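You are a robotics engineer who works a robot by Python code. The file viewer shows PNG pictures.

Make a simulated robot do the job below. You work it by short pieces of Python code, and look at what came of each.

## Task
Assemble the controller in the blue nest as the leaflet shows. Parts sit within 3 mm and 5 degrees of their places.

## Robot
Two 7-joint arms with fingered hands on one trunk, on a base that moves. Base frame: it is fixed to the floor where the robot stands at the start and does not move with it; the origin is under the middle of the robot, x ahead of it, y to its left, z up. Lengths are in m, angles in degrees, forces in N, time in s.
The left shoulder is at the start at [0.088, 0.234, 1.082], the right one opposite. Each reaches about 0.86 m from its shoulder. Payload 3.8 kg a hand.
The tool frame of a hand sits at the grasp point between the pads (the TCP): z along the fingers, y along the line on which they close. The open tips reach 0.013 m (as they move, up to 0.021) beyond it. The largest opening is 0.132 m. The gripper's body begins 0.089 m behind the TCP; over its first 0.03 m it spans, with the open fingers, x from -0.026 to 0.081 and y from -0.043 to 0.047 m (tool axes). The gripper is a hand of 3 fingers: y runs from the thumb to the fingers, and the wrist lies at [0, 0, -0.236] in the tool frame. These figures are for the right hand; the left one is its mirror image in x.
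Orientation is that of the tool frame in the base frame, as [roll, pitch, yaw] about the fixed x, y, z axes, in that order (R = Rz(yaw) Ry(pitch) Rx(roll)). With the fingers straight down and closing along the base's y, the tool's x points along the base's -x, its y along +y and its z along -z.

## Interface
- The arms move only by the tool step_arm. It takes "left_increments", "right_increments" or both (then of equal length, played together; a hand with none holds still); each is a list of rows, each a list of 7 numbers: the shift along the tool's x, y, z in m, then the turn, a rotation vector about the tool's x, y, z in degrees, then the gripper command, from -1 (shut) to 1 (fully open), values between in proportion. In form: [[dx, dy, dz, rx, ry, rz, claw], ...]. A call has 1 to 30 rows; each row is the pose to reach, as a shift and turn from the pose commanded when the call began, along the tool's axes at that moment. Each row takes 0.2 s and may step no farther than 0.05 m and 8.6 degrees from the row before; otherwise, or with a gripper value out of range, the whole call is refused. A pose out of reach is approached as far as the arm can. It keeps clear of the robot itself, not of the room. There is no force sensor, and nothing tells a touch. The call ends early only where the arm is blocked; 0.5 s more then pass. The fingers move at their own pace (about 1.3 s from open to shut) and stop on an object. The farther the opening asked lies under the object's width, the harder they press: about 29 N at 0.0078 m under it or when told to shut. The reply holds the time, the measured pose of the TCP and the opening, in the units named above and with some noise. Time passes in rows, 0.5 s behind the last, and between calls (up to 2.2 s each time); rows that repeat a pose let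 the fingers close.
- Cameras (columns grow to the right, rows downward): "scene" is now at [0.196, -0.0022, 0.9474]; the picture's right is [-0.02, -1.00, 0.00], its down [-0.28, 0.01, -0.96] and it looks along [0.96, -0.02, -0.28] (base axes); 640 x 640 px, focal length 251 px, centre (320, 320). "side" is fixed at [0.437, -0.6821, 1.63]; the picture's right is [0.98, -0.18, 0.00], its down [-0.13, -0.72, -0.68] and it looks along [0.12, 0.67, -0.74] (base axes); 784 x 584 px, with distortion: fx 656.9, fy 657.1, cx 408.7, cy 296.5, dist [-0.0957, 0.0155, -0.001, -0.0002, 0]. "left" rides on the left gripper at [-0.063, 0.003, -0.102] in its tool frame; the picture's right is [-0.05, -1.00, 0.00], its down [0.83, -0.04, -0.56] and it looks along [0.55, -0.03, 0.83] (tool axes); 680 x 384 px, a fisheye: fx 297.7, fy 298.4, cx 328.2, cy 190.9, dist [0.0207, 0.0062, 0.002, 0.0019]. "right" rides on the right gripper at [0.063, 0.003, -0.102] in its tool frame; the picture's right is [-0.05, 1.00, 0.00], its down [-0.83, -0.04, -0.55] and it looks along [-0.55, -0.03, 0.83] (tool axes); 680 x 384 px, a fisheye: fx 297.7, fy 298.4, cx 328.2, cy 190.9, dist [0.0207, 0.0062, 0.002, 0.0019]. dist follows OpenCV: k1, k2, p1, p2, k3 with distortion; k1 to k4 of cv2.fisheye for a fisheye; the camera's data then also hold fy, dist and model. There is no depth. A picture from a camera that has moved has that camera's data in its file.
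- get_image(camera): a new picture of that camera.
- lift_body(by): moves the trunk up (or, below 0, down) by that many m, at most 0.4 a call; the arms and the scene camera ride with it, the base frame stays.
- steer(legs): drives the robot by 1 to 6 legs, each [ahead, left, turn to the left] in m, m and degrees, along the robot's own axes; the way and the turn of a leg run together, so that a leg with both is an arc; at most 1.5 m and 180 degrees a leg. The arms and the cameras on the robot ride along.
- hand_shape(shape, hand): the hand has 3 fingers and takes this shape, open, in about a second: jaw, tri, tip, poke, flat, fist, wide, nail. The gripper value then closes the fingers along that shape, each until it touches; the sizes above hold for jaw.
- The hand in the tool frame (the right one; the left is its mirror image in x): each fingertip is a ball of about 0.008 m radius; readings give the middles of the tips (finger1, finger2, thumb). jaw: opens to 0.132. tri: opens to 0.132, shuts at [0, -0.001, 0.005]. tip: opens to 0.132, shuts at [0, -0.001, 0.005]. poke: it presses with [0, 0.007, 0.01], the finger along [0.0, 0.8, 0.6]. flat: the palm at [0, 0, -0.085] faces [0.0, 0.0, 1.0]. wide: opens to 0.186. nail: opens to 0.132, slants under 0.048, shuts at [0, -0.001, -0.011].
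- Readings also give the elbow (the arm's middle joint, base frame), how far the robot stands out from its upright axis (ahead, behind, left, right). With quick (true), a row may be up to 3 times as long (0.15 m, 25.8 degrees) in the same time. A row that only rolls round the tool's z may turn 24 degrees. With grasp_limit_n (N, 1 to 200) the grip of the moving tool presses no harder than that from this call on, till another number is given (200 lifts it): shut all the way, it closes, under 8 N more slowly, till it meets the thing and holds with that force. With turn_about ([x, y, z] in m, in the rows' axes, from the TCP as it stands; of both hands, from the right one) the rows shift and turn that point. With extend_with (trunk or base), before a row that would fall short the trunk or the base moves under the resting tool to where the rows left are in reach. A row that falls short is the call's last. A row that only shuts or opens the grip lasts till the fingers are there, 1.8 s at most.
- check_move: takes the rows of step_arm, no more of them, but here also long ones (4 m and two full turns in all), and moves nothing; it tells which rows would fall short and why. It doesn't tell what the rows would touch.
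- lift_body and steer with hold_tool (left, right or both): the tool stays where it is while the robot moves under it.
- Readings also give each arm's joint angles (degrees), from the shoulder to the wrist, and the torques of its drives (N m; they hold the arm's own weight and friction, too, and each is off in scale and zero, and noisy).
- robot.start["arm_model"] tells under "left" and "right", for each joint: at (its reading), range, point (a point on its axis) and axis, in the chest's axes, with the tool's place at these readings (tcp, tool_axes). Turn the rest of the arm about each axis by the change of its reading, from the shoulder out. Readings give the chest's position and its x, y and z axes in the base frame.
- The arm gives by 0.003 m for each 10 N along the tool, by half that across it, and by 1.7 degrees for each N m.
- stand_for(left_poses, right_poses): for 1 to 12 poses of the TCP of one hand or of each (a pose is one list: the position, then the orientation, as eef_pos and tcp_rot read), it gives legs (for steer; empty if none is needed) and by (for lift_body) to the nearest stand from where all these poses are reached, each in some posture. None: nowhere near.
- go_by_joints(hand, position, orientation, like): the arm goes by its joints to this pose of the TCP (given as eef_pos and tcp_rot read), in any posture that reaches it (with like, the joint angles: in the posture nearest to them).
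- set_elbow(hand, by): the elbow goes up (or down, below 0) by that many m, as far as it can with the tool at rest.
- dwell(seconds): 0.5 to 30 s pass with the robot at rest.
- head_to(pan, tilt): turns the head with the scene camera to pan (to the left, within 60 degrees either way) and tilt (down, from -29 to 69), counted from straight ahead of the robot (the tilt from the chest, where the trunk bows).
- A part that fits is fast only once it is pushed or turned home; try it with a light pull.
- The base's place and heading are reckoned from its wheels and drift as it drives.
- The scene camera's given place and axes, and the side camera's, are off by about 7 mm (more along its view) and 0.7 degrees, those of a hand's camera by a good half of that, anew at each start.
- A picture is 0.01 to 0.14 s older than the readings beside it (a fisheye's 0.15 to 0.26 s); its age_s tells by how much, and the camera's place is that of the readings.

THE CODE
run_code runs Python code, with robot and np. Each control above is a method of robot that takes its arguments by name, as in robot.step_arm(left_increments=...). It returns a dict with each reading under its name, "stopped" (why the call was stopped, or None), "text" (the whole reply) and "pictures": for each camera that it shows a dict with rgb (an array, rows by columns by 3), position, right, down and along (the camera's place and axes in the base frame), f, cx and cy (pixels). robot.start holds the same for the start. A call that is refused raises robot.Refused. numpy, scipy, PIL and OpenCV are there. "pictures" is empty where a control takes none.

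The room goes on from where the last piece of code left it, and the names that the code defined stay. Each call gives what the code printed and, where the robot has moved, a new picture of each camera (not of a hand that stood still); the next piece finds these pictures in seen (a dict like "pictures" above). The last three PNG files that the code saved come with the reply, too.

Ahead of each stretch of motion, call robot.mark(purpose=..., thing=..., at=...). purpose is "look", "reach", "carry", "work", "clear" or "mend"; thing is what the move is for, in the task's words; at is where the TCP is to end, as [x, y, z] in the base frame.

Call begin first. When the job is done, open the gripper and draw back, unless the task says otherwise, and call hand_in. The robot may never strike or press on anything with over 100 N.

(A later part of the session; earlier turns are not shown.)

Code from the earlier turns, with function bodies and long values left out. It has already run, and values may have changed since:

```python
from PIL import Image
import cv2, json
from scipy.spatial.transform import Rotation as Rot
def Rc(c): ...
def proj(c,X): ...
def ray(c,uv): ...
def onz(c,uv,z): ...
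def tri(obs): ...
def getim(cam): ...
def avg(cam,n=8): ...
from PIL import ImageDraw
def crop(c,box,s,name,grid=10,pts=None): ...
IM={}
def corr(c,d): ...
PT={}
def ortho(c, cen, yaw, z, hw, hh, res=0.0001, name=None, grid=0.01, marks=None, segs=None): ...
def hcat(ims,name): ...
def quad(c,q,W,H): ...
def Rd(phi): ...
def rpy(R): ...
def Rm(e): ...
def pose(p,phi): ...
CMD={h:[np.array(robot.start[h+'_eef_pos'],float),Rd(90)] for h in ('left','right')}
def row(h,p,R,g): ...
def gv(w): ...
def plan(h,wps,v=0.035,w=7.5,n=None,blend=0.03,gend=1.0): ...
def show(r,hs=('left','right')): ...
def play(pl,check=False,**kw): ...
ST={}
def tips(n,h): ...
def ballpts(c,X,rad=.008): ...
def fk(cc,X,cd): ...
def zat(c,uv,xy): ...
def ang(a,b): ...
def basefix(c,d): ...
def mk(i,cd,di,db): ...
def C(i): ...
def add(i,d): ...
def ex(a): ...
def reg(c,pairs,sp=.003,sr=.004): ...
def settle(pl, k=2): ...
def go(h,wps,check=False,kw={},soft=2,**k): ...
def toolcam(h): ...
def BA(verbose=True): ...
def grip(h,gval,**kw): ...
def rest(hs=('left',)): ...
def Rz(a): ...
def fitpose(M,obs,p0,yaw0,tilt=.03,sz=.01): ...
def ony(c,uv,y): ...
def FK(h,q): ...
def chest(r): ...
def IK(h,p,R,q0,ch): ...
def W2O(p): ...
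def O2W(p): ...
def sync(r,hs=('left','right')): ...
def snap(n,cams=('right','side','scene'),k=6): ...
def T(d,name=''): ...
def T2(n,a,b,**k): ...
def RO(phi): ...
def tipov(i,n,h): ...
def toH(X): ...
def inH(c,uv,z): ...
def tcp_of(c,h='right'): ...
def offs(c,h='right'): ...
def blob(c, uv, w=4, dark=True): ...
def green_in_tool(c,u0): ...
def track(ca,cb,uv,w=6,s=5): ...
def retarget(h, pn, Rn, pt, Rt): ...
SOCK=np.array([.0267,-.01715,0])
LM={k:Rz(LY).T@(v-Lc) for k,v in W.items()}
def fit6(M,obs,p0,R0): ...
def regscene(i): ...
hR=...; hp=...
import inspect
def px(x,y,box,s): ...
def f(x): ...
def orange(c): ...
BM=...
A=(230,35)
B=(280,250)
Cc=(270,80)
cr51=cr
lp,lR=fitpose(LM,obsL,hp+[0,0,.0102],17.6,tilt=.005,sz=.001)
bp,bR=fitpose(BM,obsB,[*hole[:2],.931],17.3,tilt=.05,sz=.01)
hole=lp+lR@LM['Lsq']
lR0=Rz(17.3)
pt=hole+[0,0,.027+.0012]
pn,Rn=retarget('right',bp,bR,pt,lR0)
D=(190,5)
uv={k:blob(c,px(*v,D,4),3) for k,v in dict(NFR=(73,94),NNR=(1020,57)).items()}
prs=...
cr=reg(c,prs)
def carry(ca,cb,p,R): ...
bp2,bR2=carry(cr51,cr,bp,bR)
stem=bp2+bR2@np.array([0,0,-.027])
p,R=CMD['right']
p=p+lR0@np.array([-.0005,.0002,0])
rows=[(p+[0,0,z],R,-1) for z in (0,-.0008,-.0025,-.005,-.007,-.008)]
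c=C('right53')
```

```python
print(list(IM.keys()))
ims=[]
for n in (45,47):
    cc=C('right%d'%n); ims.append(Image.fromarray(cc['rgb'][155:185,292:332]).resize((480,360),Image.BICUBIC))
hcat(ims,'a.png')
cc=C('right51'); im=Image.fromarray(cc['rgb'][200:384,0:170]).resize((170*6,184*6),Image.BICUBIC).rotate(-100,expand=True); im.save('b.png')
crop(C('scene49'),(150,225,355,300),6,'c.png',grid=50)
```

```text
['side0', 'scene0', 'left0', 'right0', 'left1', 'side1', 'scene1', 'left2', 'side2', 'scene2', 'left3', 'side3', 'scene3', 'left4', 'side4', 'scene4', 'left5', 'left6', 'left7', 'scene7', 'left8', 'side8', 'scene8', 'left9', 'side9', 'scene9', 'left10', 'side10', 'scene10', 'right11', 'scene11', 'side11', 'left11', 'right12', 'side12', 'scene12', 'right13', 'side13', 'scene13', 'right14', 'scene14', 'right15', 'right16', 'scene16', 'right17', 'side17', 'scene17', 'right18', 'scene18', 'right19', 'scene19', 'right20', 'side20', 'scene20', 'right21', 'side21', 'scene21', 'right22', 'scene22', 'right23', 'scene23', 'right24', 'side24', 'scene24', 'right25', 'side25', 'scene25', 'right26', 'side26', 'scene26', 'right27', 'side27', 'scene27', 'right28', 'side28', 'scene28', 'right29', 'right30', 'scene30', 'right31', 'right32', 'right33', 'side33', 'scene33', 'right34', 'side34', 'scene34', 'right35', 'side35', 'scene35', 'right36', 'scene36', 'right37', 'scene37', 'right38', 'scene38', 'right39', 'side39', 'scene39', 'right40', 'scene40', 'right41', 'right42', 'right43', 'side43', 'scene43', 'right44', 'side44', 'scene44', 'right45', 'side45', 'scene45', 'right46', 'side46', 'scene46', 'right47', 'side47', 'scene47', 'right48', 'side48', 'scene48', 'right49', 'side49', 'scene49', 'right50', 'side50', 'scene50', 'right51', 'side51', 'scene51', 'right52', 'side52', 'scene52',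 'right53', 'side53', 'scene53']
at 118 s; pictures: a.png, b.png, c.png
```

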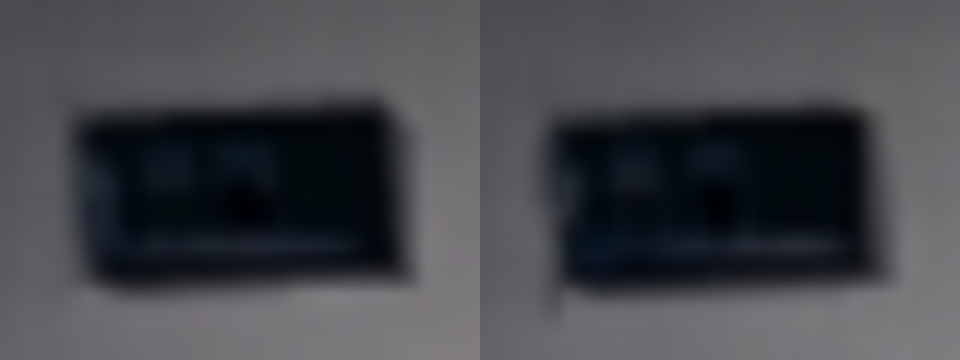

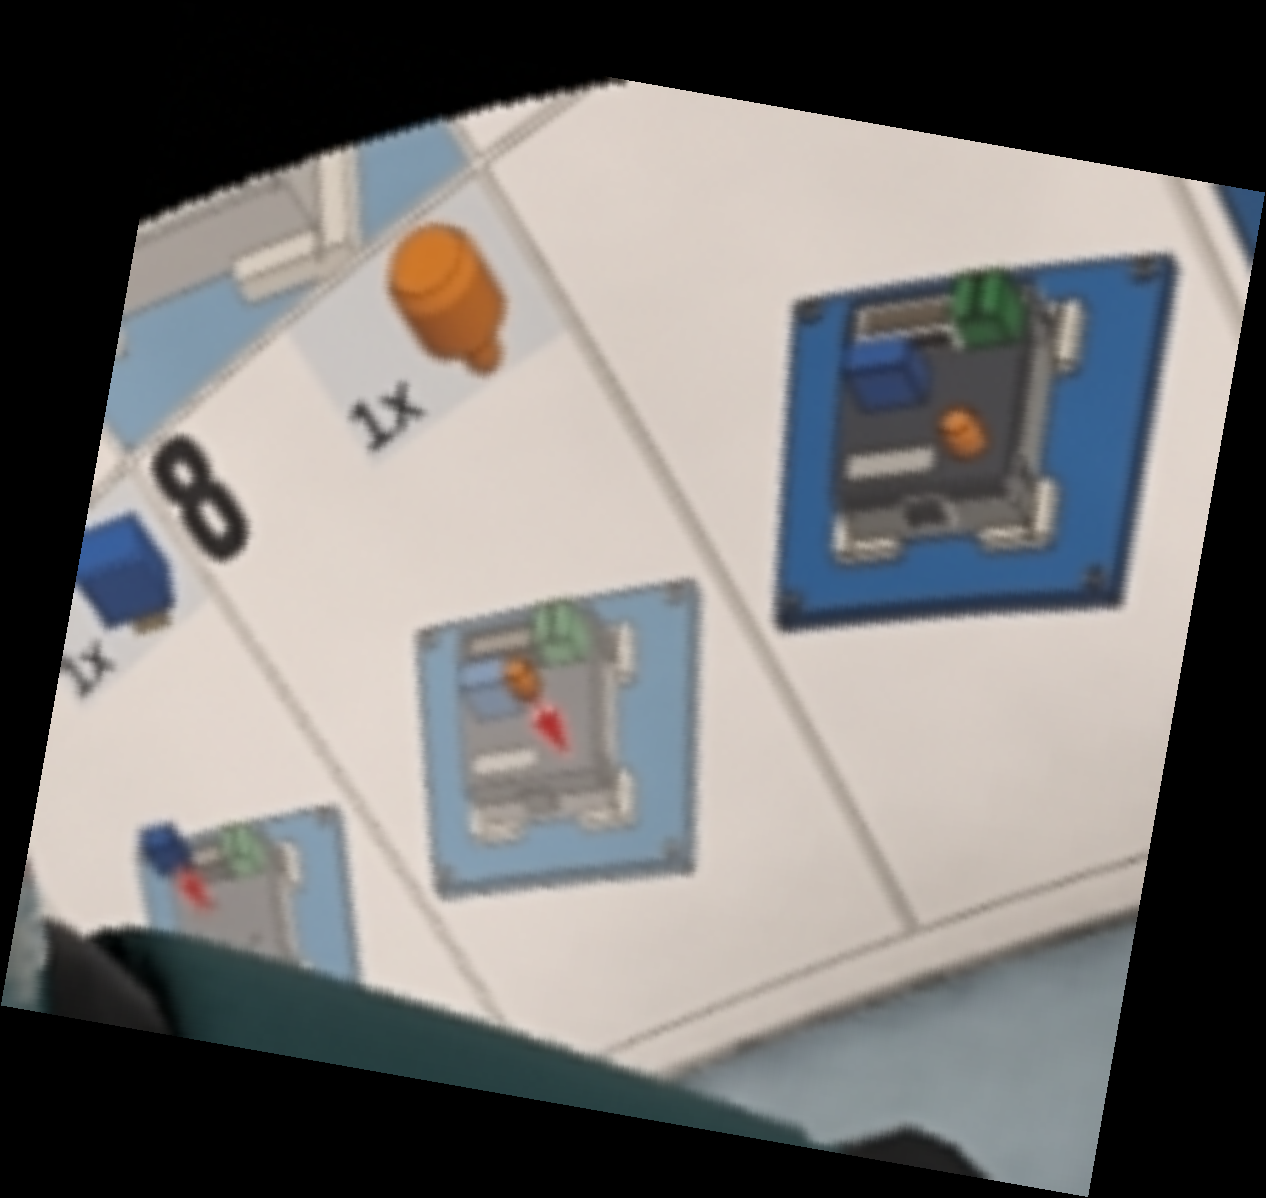

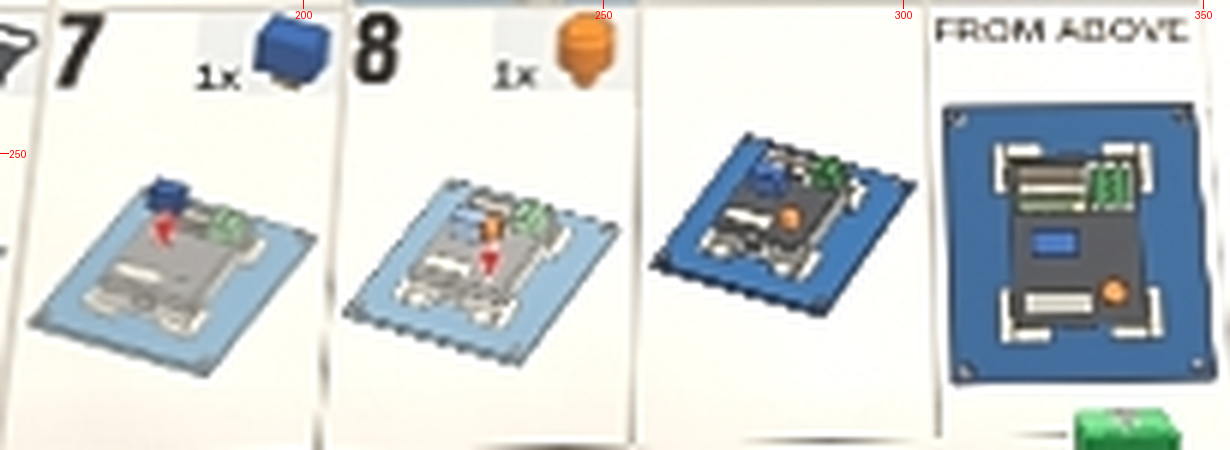

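```python
def gam(im,g=.45): 
    a=np.asarray(im).astype(float)/255; return Image.fromarray((255*a**g).clip(0,255).astype(np.uint8))
acc=[]
for n in (42,43,44,45,47,48):
    cc=C('right%d'%n)
    ctr=(311,171) if n<48 else (311,143)
    acc.append(gam(Image.fromarray(cc['rgb'][ctr[1]-14:ctr[1]+14,ctr[0]-19:ctr[0]+19].astype(np.uint8)).resize((418,308),Image.BICUBIC),.5))
W=Image.new('RGB',(418*3,616))
for i,im in enumerate(acc): W.paste(im,(418*(i%3),308*(i//3)))
W.save('a.png')
ims=[ortho(C('right%d'%n),hp,17.5,.879,.035,.047,res=.00012) for n in (30,38)]
hcat(ims,'b.png')
ims=[Image.fromarray(C('right%d'%n)['rgb'].astype(np.uint8)) for n in (39,40)]
hcat(ims,'c.png')
```

```text
at 118 s; pictures: a.png, b.png, c.png
```

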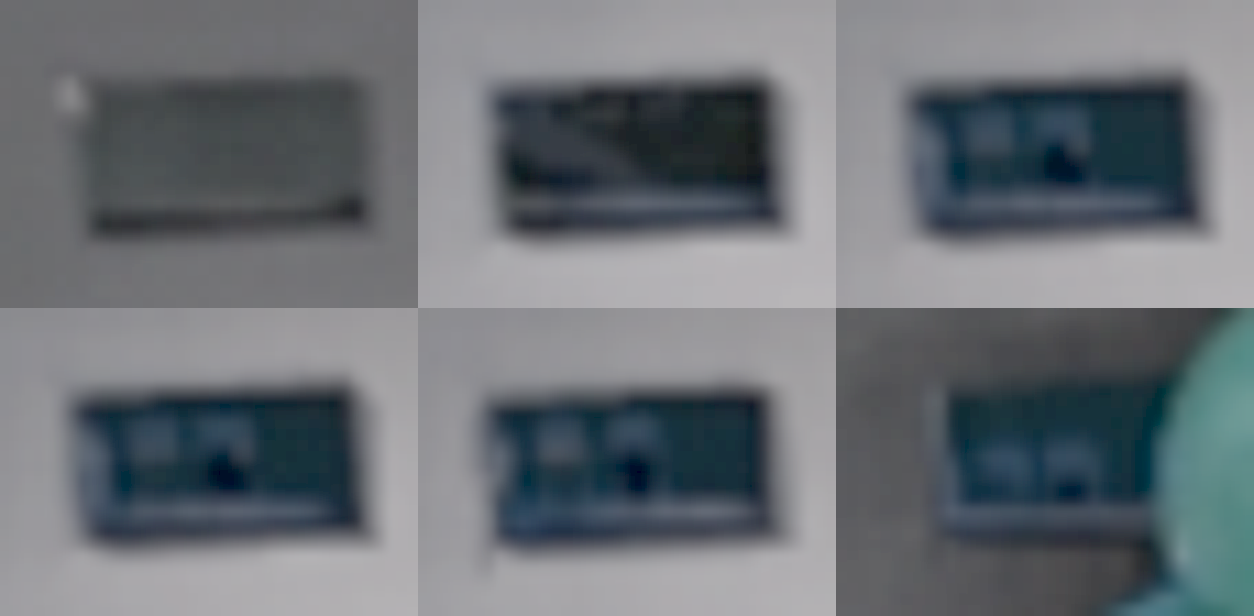

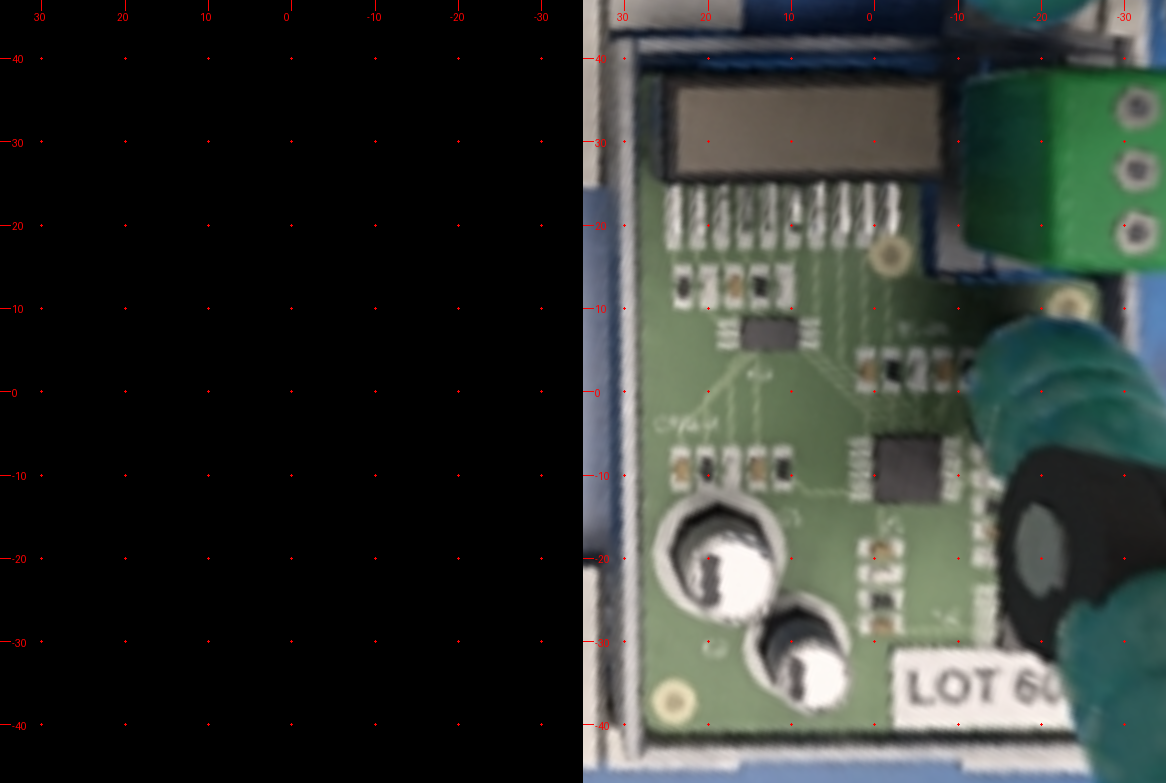

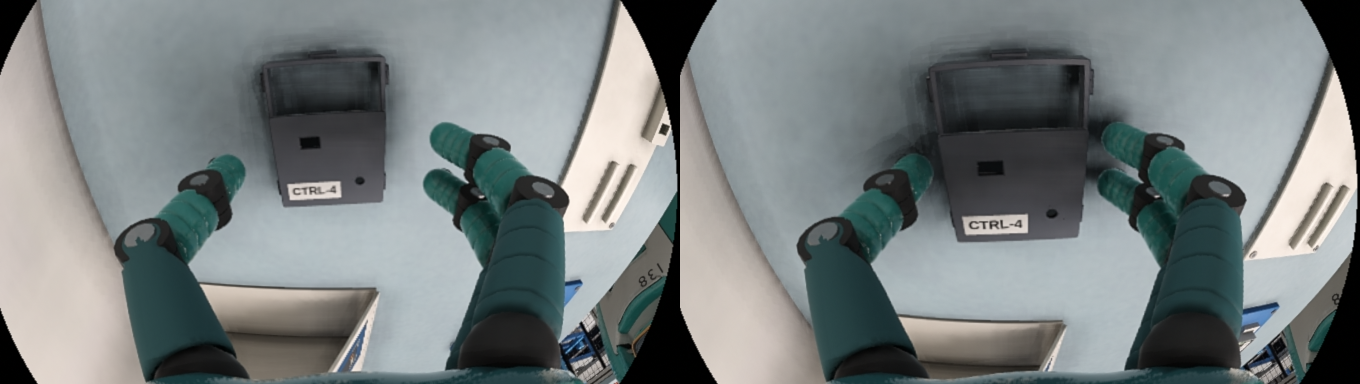

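```python
p,R=CMD['right']; p=p.copy()
robot.mark(purpose='work',thing='blue block',at=list(p+[0,0,-.005]))
rows=[(p+[0,0,z],R,-1) for z in (-.0005,-.002,-.0035,-.0047,-.005)]
r=play({'right':rows},grasp_limit_n=14)
snap(54)
c=C('right54'); crop(c,(270,80,410,220),6,'a.png',grid=10)
crop(C('scene54'),(280,250,350,320),13,'b.png',grid=5)
```

```text
t 119.6 stopped None
right [0.5042, -0.0241, 0.9121] [177.7, 0.3, -71.9] err mm [-0.4  0.4  2.5] deg [ 0.3 -0.1 -0.1] gap 0.0129
  tips [[0.0124, 0.0132, 0.0047], [-0.0127, 0.0136, 0.0045], [-0.0001, -0.0118, 0.003]] 
  q [124.6, 43.8, -75.9, 108.3, -75.2, 88.7, 90.9] tau [11.78, 3.68, 3.6, -0.71, -0.2, -0.02, 0.05] elbow [0.5837, -0.3143, 1.1515]
  chest [0.1576, -0.1379, 1.0691] base [0.1136, -0.1525, 16.9]
at 120 s; pictures: scene, right, side, a.png, b.png
```

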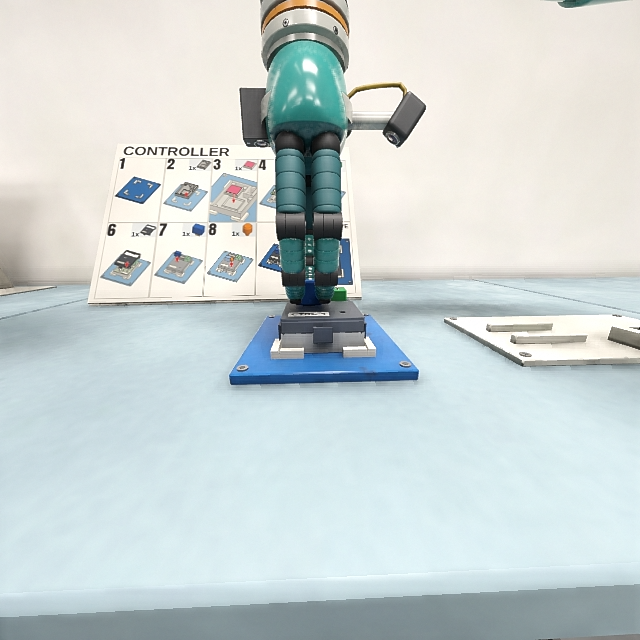

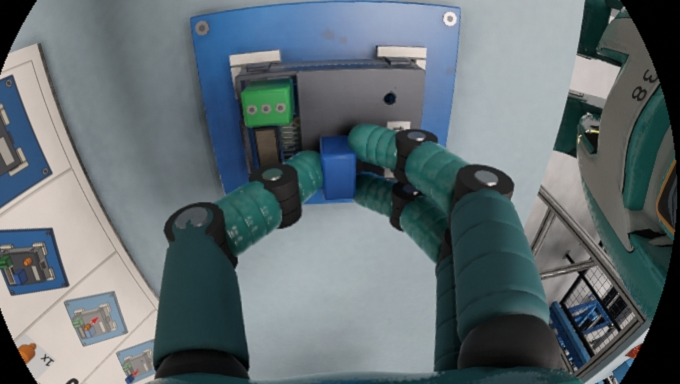

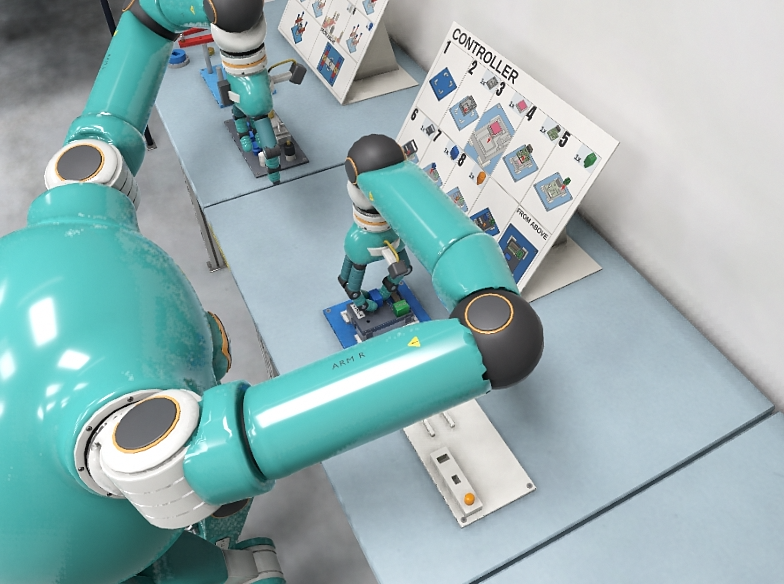

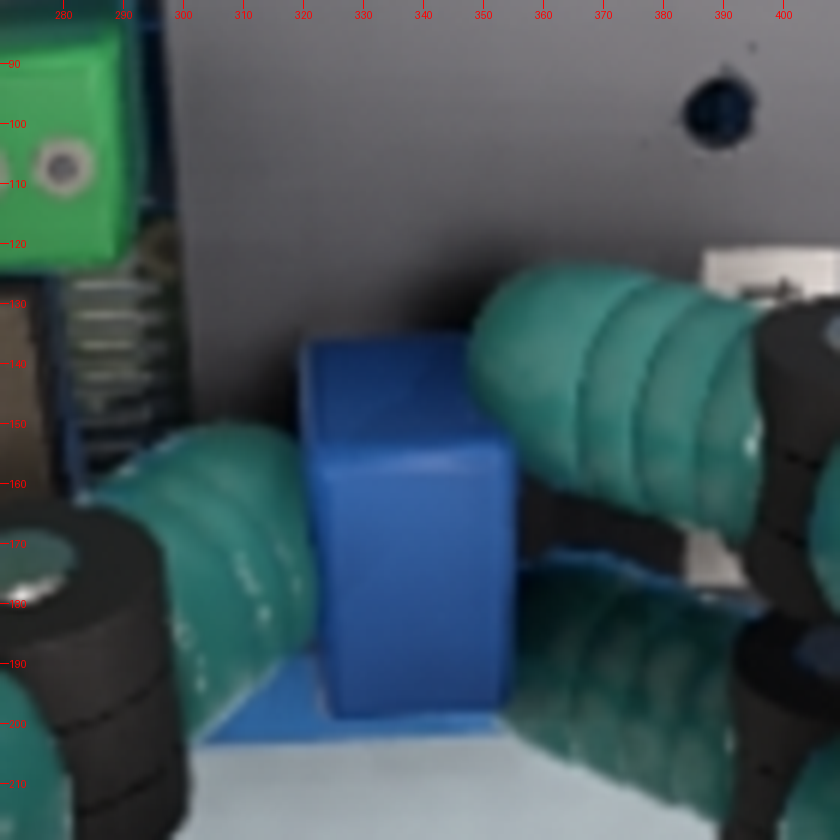

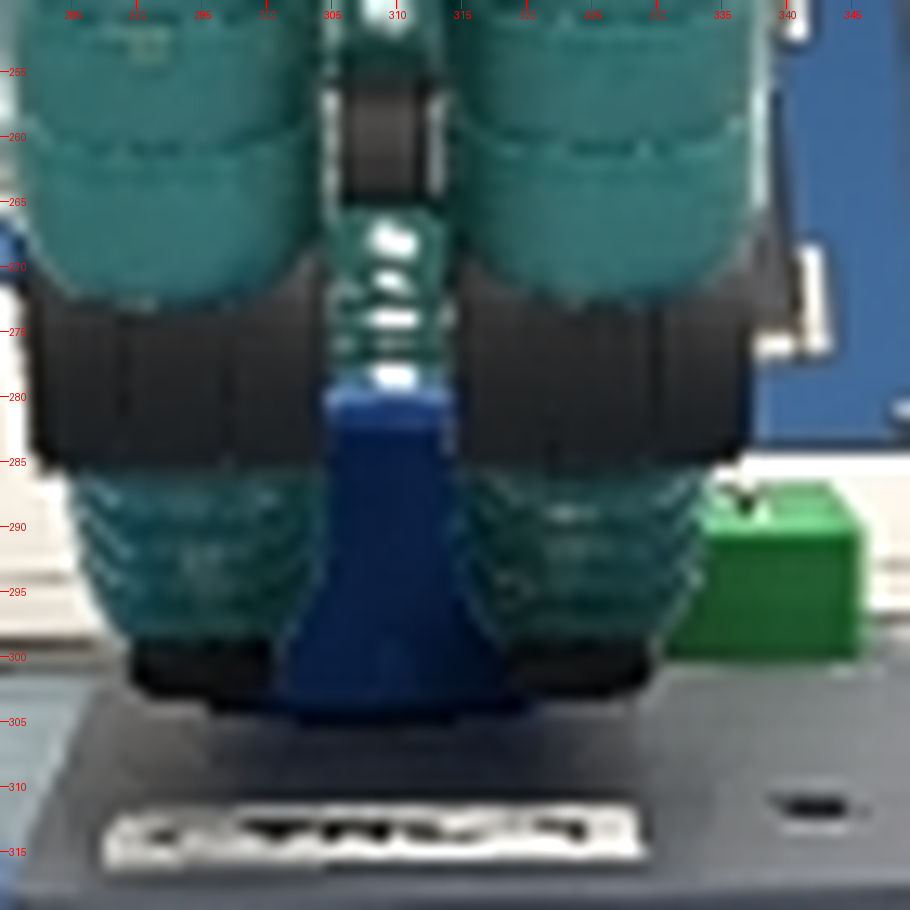

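```python
p,R=CMD['right']; p=p.copy()
robot.mark(purpose='work',thing='blue block',at=list(p+[0,0,-.0035]))
rows=[(p+[0,0,z],R,-1) for z in (-.0015,-.003,-.0035)]
r=play({'right':rows})
snap(55)
c=C('right55'); crop(c,(270,80,410,220),6,'a.png',grid=10)
crop(C('scene55'),(280,250,350,320),13,'b.png',grid=5)
```

```text
t 120.4 stopped None
right [0.5044, -0.0252, 0.9114] [177.8, 0.3, -71.9] err mm [-0.2 -0.7  5.3] deg [ 0.3 -0.2 -0.1] gap 0.0129
  tips [[0.0124, 0.0132, 0.0047], [-0.0127, 0.0136, 0.0045], [-0.0001, -0.0118, 0.003]] 
  q [124.5, 43.7, -76.1, 108.3, -75.5, 88.5, 90.9] tau [11.11, 3.74, 3.3, -0.73, -0.18, 0.05, -0.03] elbow [0.5874, -0.3127, 1.1456]
  chest [0.1575, -0.138, 1.0691] base [0.1136, -0.1526, 16.9]
at 120 s; pictures: scene, side, a.png, b.png
```

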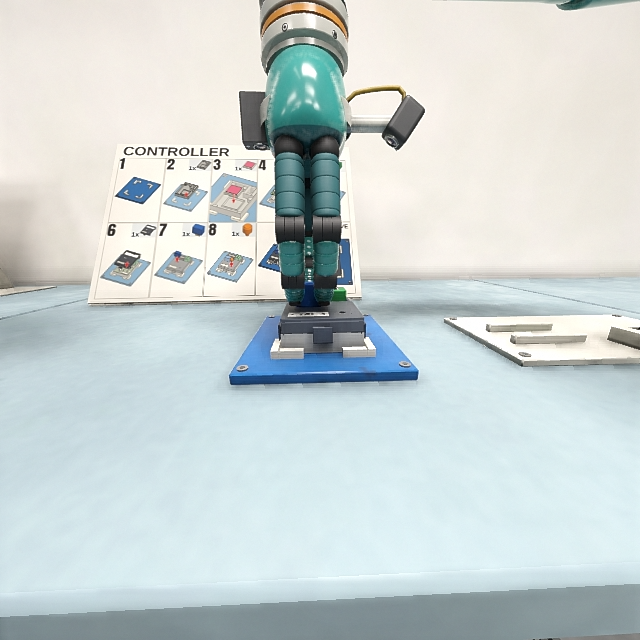

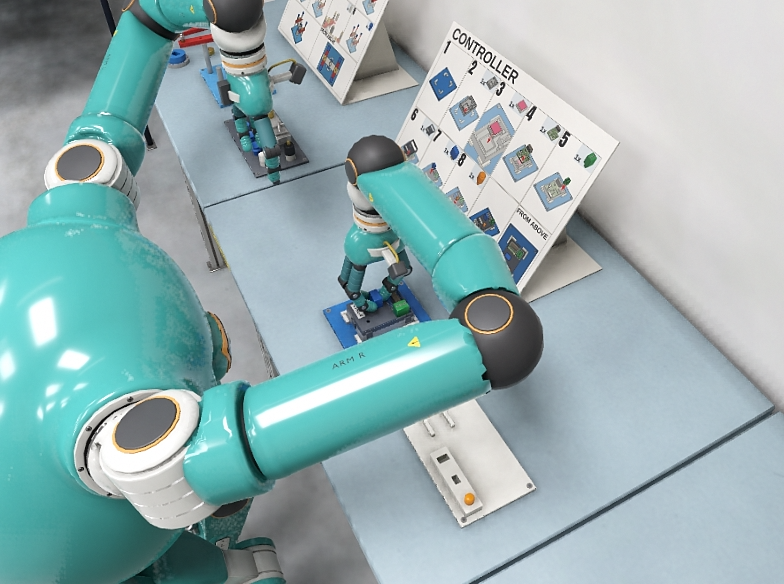

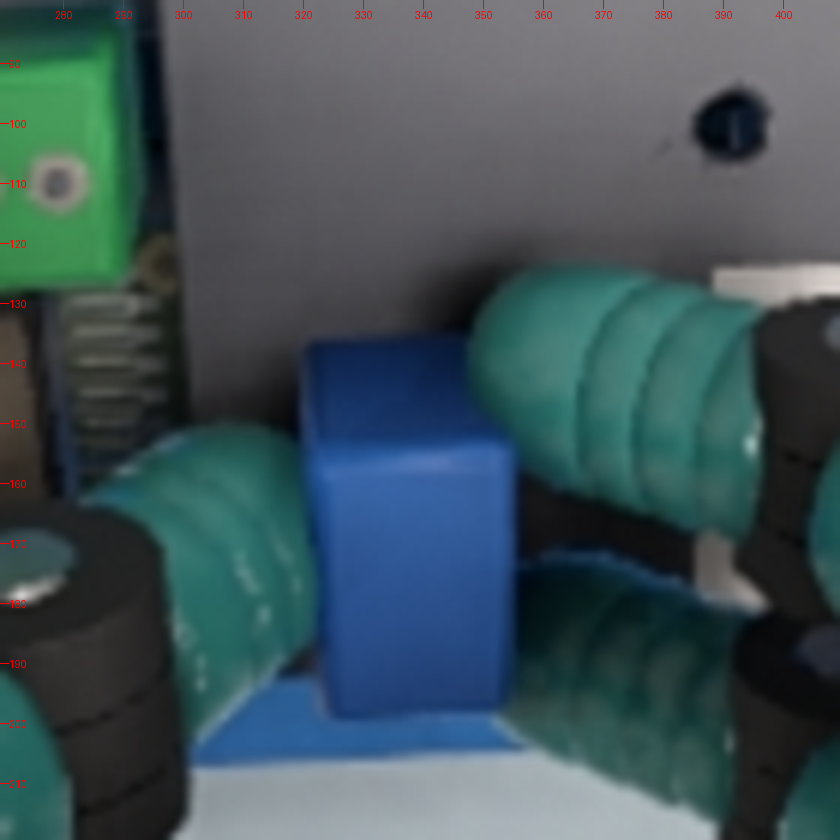

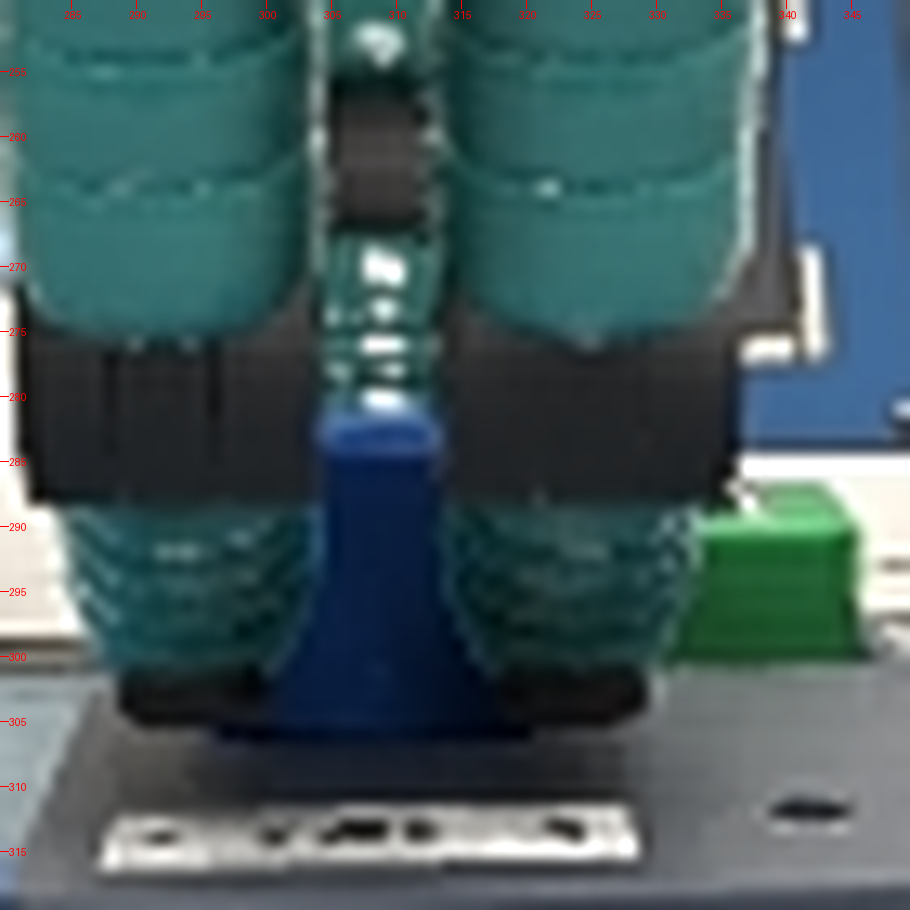

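```python
cs=regscene('scene55'); c=C('right55')
g=lambda X:proj(c,X)[0]
prs=[(k,blob(c,g(PT[k])+[0,1],4)) for k in ('NFR','NNR')]; print(prs)
cr=reg(c,prs+[(lp+lR@LM['Lrd'],blob(c,px(731,125,Cc,6),9)),(lp+lR@LM['lb'],px(713,270,Cc,6))]); o,rv=offs(cr); cr55=cr
obsB=[(cr,'tLF',px(329,719,Cc,6)),(cr,'tLN',px(511,711,Cc,6)),(cr,'tRF',px(307,452,Cc,6)),(cr,'tRN',px(515,441,Cc,6)),(cr,'bRF',px(306,341,Cc,6)),(cr,'bRN',px(478,334,Cc,6)),
      (cs,(-.0067,.0106,-.0186),px(210,742,B,13)),(cs,(-.0067,-.0106,-.0186),px(540,738,B,13)),(cs,(-.0067,0,0),px(381,452,B,13)),(cs,(.0067,0,0),px(381,413,B,13))]
bp5,bR5=fitpose(BM,obsB,[*hole[:2],.914],17.3,tilt=.05,sz=.01)
print('bottom - hole',np.round(lR0.T@(bp5+bR5@[0,0,-.0186]-hole)*1000,2))
print('lid-level v of near bottom edge',proj(cs,hole+lR0@np.array([-.0067,0,0])), 'seen',px(375,740,B,13))
# green: screws from two hand views
c7=C('right47'); 
c7r=reg(c7,[(k,blob(c7,np.array(v)/2-.25,3)) for k,v in dict(NFL=(413,36),NFR=(905,17),NNL=(503,482),NNR=(848,470)).items()])
c8=C('right48'); c8r=reg(c8,[(k,blob(c8,np.array(v)/2-.25,3)) for k,v in dict(NFL=(435,13)).items()]+[('bFL',np.array([499,58])/2-.25),('bFR',np.array([823,47])/2-.25)])
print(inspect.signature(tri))
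u8=[blob(c8,np.array(v)/2-.25,2) for v in ((762,133),(761,165),(759,196))]
u1=[blob(cr51,px(*v,A,6),2) for v in ((161,382),(235,376),(311,371))]
for a,b in zip(u8,u1): print(tri([(c8r,a),(cr51,b)]))
# green front top edge in the scene picture
d=ray(cs,px(790,531,B,13))[0]@lR0; o_=lR0.T@(cs['position']-lp); print(np.round((o_+d*(.017-o_[0])/d[0])*1000,1))
```

```text
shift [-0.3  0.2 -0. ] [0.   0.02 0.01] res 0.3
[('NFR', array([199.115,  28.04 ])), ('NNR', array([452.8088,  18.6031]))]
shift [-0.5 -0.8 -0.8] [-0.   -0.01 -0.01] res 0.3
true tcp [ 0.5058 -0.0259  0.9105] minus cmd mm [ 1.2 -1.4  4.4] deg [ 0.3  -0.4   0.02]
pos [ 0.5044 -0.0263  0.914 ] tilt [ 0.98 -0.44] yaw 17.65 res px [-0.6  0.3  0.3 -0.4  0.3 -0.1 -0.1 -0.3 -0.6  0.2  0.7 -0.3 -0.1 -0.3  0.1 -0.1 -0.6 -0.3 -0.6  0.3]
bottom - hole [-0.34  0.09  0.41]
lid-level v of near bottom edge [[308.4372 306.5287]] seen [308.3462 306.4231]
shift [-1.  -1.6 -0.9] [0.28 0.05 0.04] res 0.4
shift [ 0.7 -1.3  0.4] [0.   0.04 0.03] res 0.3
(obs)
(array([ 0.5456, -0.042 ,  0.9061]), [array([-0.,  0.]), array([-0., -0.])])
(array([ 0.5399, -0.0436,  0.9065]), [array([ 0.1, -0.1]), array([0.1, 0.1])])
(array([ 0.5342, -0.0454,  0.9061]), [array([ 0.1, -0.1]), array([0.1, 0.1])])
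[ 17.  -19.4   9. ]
at 120 s; pictures: none, as the robot has not moved
```

```python
ims=[]
for n in (36,37,38,39):
    cc=C('scene%d'%n); crop(cc,(310,270,370,340),9,'t.png',grid=10); ims.append(Image.open('t.png').copy())
hcat(ims[:2],'a.png'); hcat(ims[2:],'b.png')
ims=[]
for n in (33,39):
    cc=C('side%d'%n); crop(cc,(375,280,430,335),11,'t.png',grid=10); ims.append(Image.open('t.png').copy())
hcat(ims,'c.png')
import os; os.remove('t.png')
for n in range(33,40): print(n,ST[n]['right_eef_pos'],ST[n]['right_joint torques'] if 'right_joint torques' in ST[n] else None,ST[n]['right_finger_gap'])
```

```text
33 [0.5336, -0.044, 0.9194] [15.36, 4.81, 6.39, -0.63, -0.02, -0.03, -0.01] 0.0124
34 [0.5367, -0.0432, 0.913] [15.61, 4.78, 6.5, -0.8, -0.02, 0.01, -0.02] 0.0124
35 [0.5351, -0.0436, 0.9031] [13.91, 3.81, 5.27, -0.56, -0.03, -0.21, 0.0] 0.0127
36 [0.5363, -0.0436, 0.9013] [11.97, 3.25, 3.78, -0.21, 0.06, -0.33, 0.05] 0.0139
37 [0.5371, -0.044, 0.9037] [15.95, 3.93, 6.58, -1.06, -0.01, 0.07, -0.03] 0.0138
38 [0.5371, -0.043, 0.9024] [15.39, 3.82, 6.39, -0.79, -0.05, 0.01, 0.03] 0.0351
39 [0.7934, -0.1704, 0.9134] [17.77, 5.12, 5.55, -0.76, -0.03, -0.04, -0.01] 0.081
at 120 s; pictures: a.png, b.png, c.png
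```

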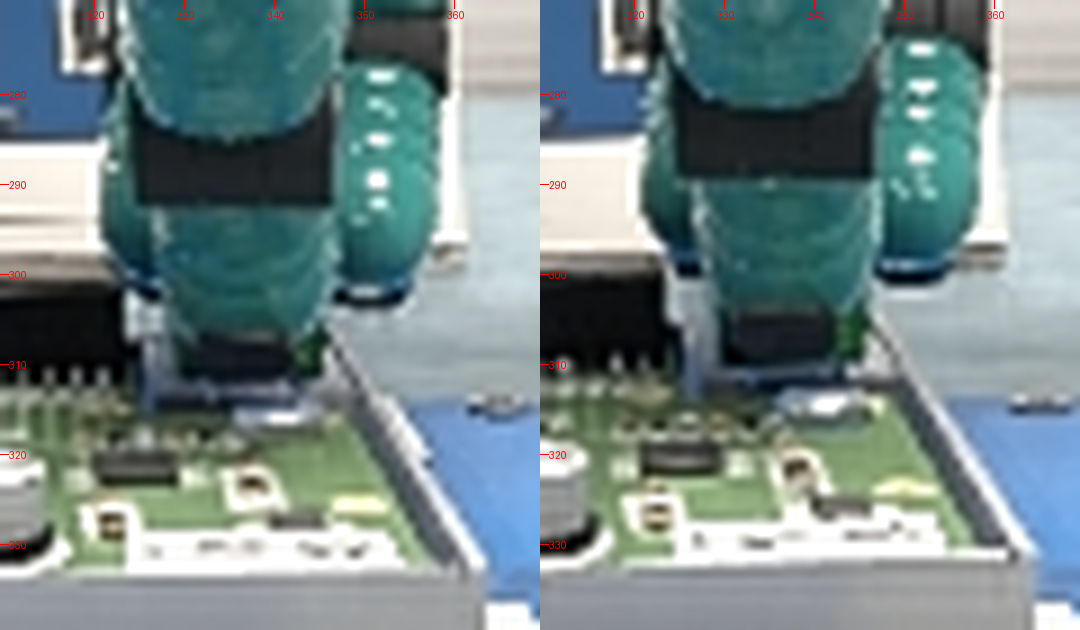

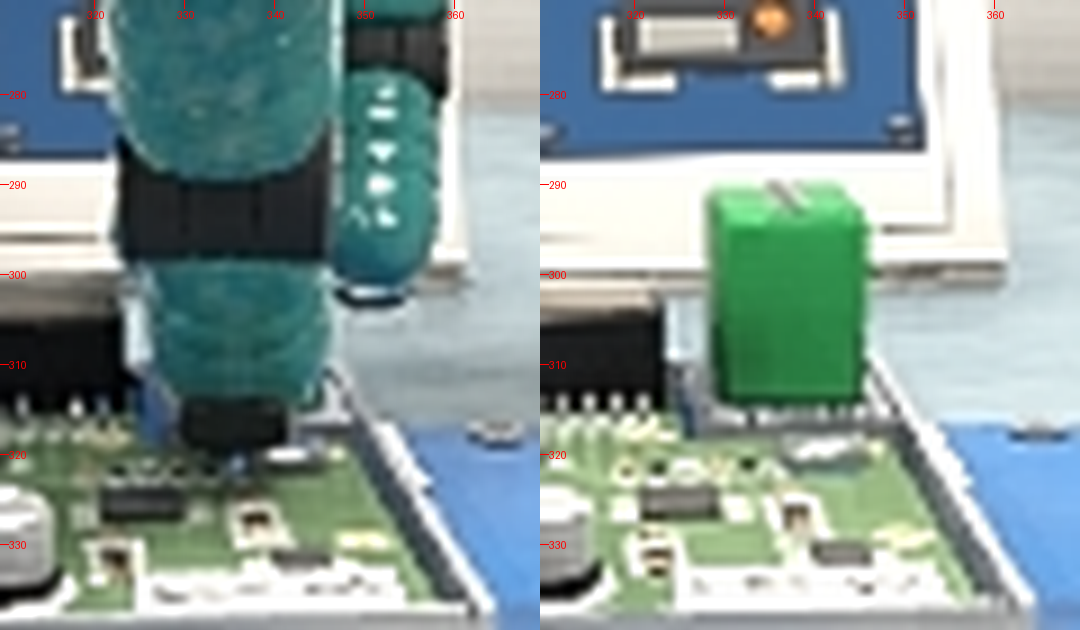

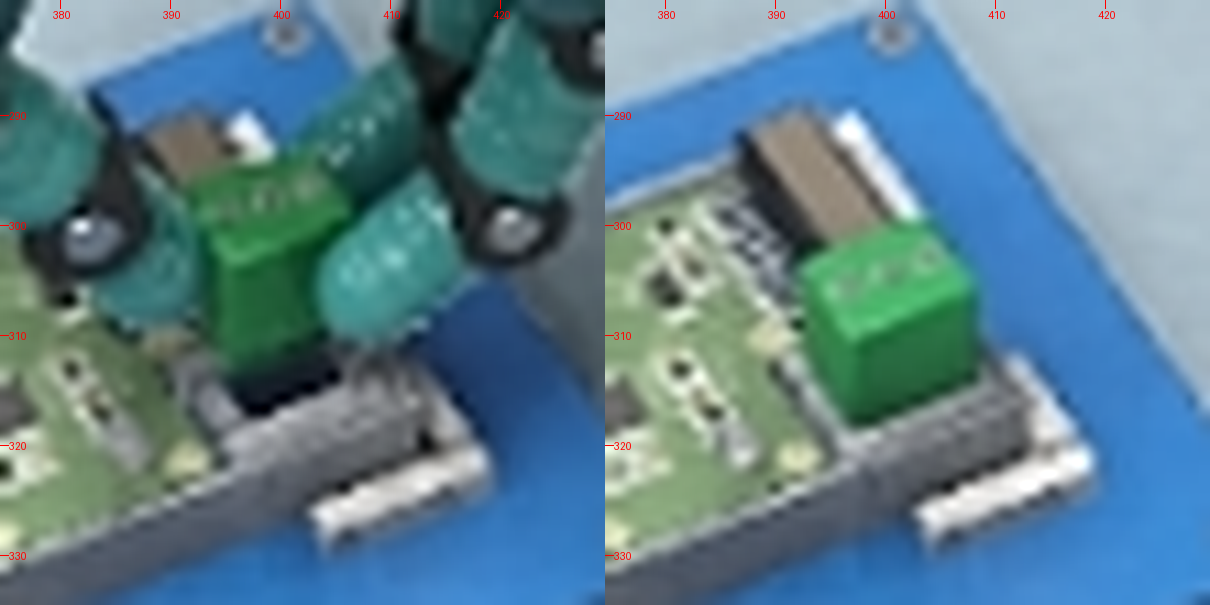

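```python
c9=regscene('scene39')
crop(c9,(320,303,355,325),26,'a.png',grid=2)
def atx(cc,uv,x):
    d=ray(cc,np.array(uv,float))[0]@hR; o_=hR.T@(cc['position']-hp); return np.round((o_+d*(x-o_[0])/d[0])*1000,2)
for v in (294.3,313.5,314.5,315.5,316.5,317.5): print(v,atx(c9,(338,v),.017),atx(c9,(338,v),.0143))
print(np.round(c9['rgb'][310:321,331:345].mean(1)))
print(SOCK)
# hand view 38, from the left side
c38=C('right38'); 
ortho(c38,hp+hR@[.027,-.012,0],17.5,.8834,.02,.02,res=.00005,name='b.png',grid=.005)
Image.fromarray(c38['rgb'].astype(np.uint8)).resize((1360,768),Image.BICUBIC).save('c.png')
```

```text
shift [ 0.1  0.4 -0.1] [-0.01  0.01  0.  ] res 0.3
294.3 [ 17.   -17.25  20.45] [ 14.3  -16.94  20.95]
313.5 [ 17.   -17.43   2.18] [ 14.3  -17.12   2.9 ]
314.5 [ 17.   -17.44   1.21] [ 14.3  -17.12   1.94]
315.5 [ 17.   -17.45   0.23] [ 14.3  -17.13   0.97]
316.5 [ 17.   -17.46  -0.74] [ 14.3  -17.14   0.01]
317.5 [ 17.   -17.47  -1.72] [ 14.3  -17.15  -0.96]
[[ 41. 119.  63.]
 [ 42. 120.  64.]
 [ 44. 121.  66.]
 [ 52. 119.  71.]
 [ 29.  74.  43.]
 [106. 125. 113.]
 [150. 156. 153.]
 [101. 105. 102.]
 [139. 147. 138.]
 [191. 201. 185.]
 [173. 185. 164.]]
[ 0.0267 -0.0171  0.    ]
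at 120 s; pictures: a.png, b.png, c.png
```

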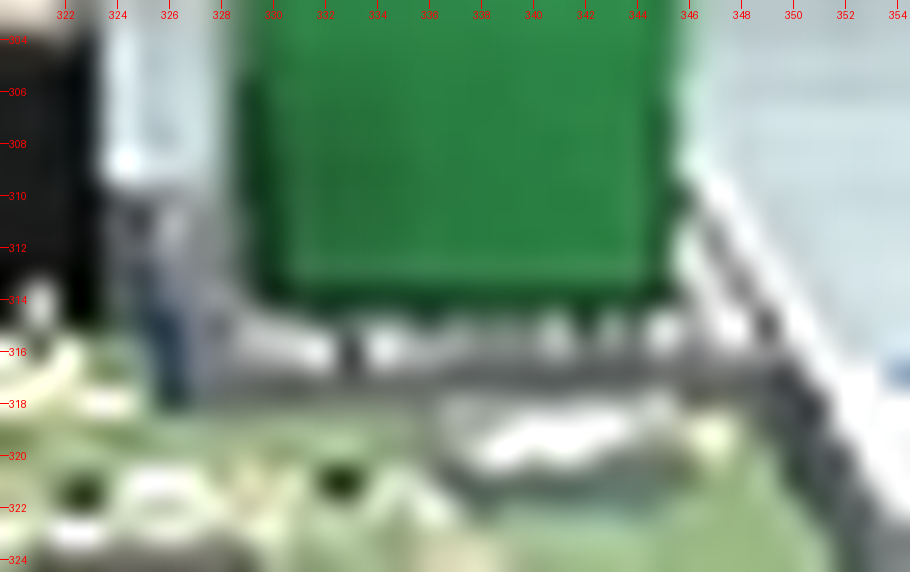

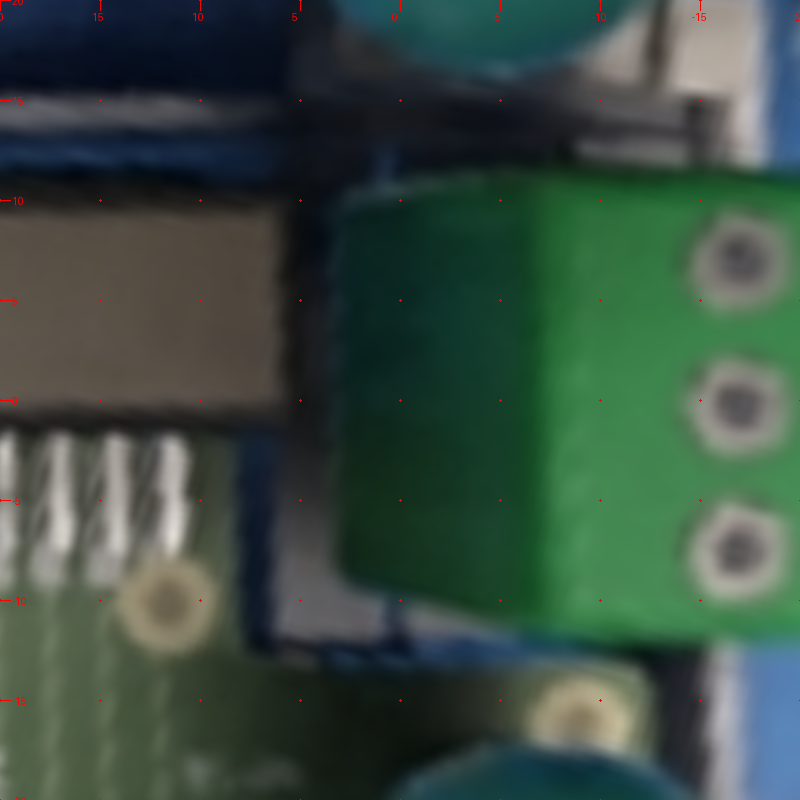

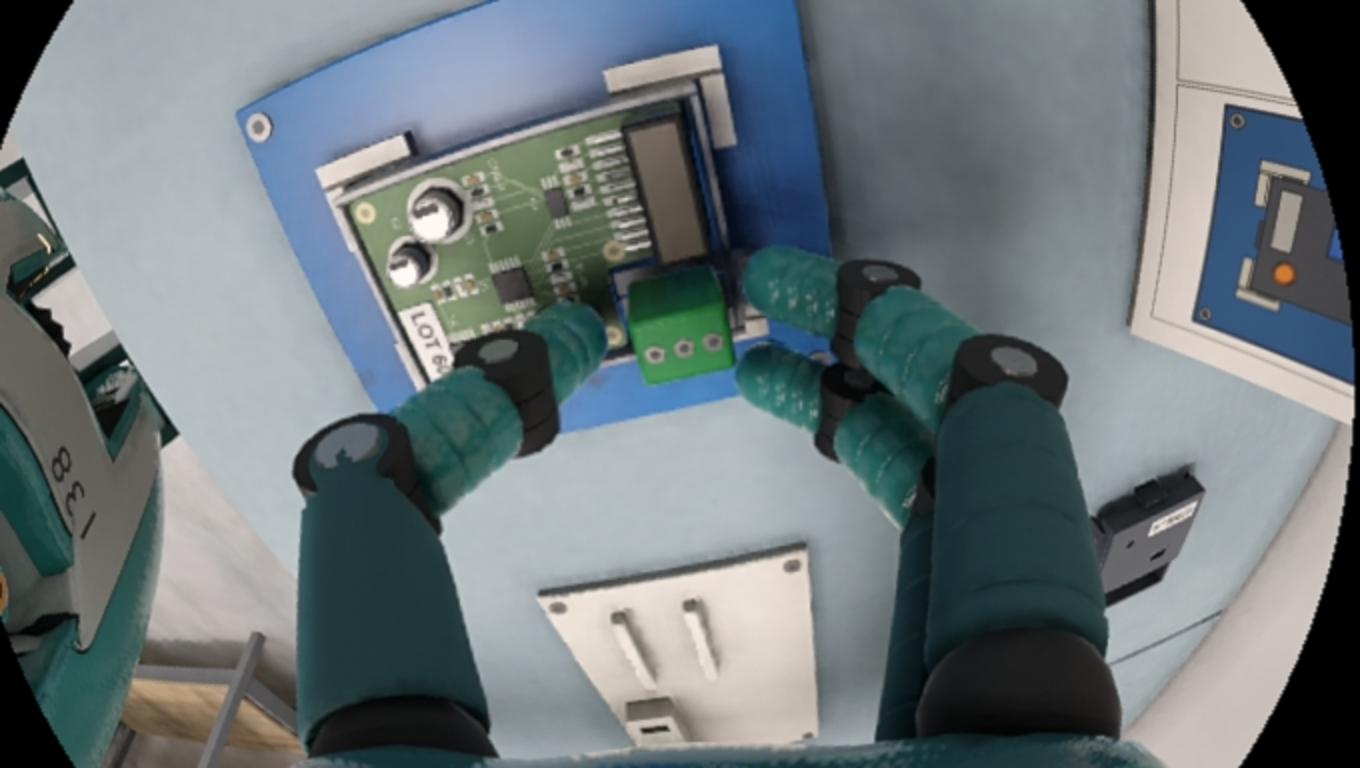

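```python
ims=[]
for n in (34,35,36,37,39):
    cc=regscene('scene%d'%n)
    # resample on the plane x=17 mm of the housing
    ys=np.linspace(-.002,-.034,320); zs=np.linspace(.026,-.010,360)
    X=hp+(np.stack([np.full((360,320),.017),ys[None,:]+0*zs[:,None],zs[:,None]+0*ys[None,:]],-1))@hR.T
    uvv=proj(cc,X.reshape(-1,3)).reshape(360,320,2).astype(np.float32)
    im=Image.fromarray(cv2.remap(cc['rgb'].astype(np.uint8),uvv[...,0],uvv[...,1],cv2.INTER_CUBIC)).resize((480,540)); d=ImageDraw.Draw(im)
    for z in range(-8,25,2): d.line([(470,(26-z)*15),(480,(26-z)*15)],fill='red'); d.text((452,(26-z)*15-5),str(z),fill='red')
    ims.append(im)
hcat(ims[:3],'a.png'); hcat(ims[3:],'b.png')
ims=[]
for n in (34,35,36):
    cc=C('right%d'%n); ims.append(Image.fromarray(cc['rgb'][110:210,290:390].astype(np.uint8)).resize((500,500),Image.BICUBIC))
hcat(ims,'c.png')
```

```text
shift [-0.   0.3 -0. ] [-0.01  0.02 -0.  ] res 0.4
shift [ 0.   0.3 -0. ] [-0.02  0.02  0.  ] res 0.4
shift [ 0.1  0.4 -0.1] [-0.02  0.   -0.01] res 0.2
shift [-0.1  0.4 -0.1] [-0.01  0.   -0.01] res 0.2
shift [ 0.1  0.4 -0.1] [-0.01  0.01  0.  ] res 0.3
at 120 s; pictures: a.png, b.png, c.png
```

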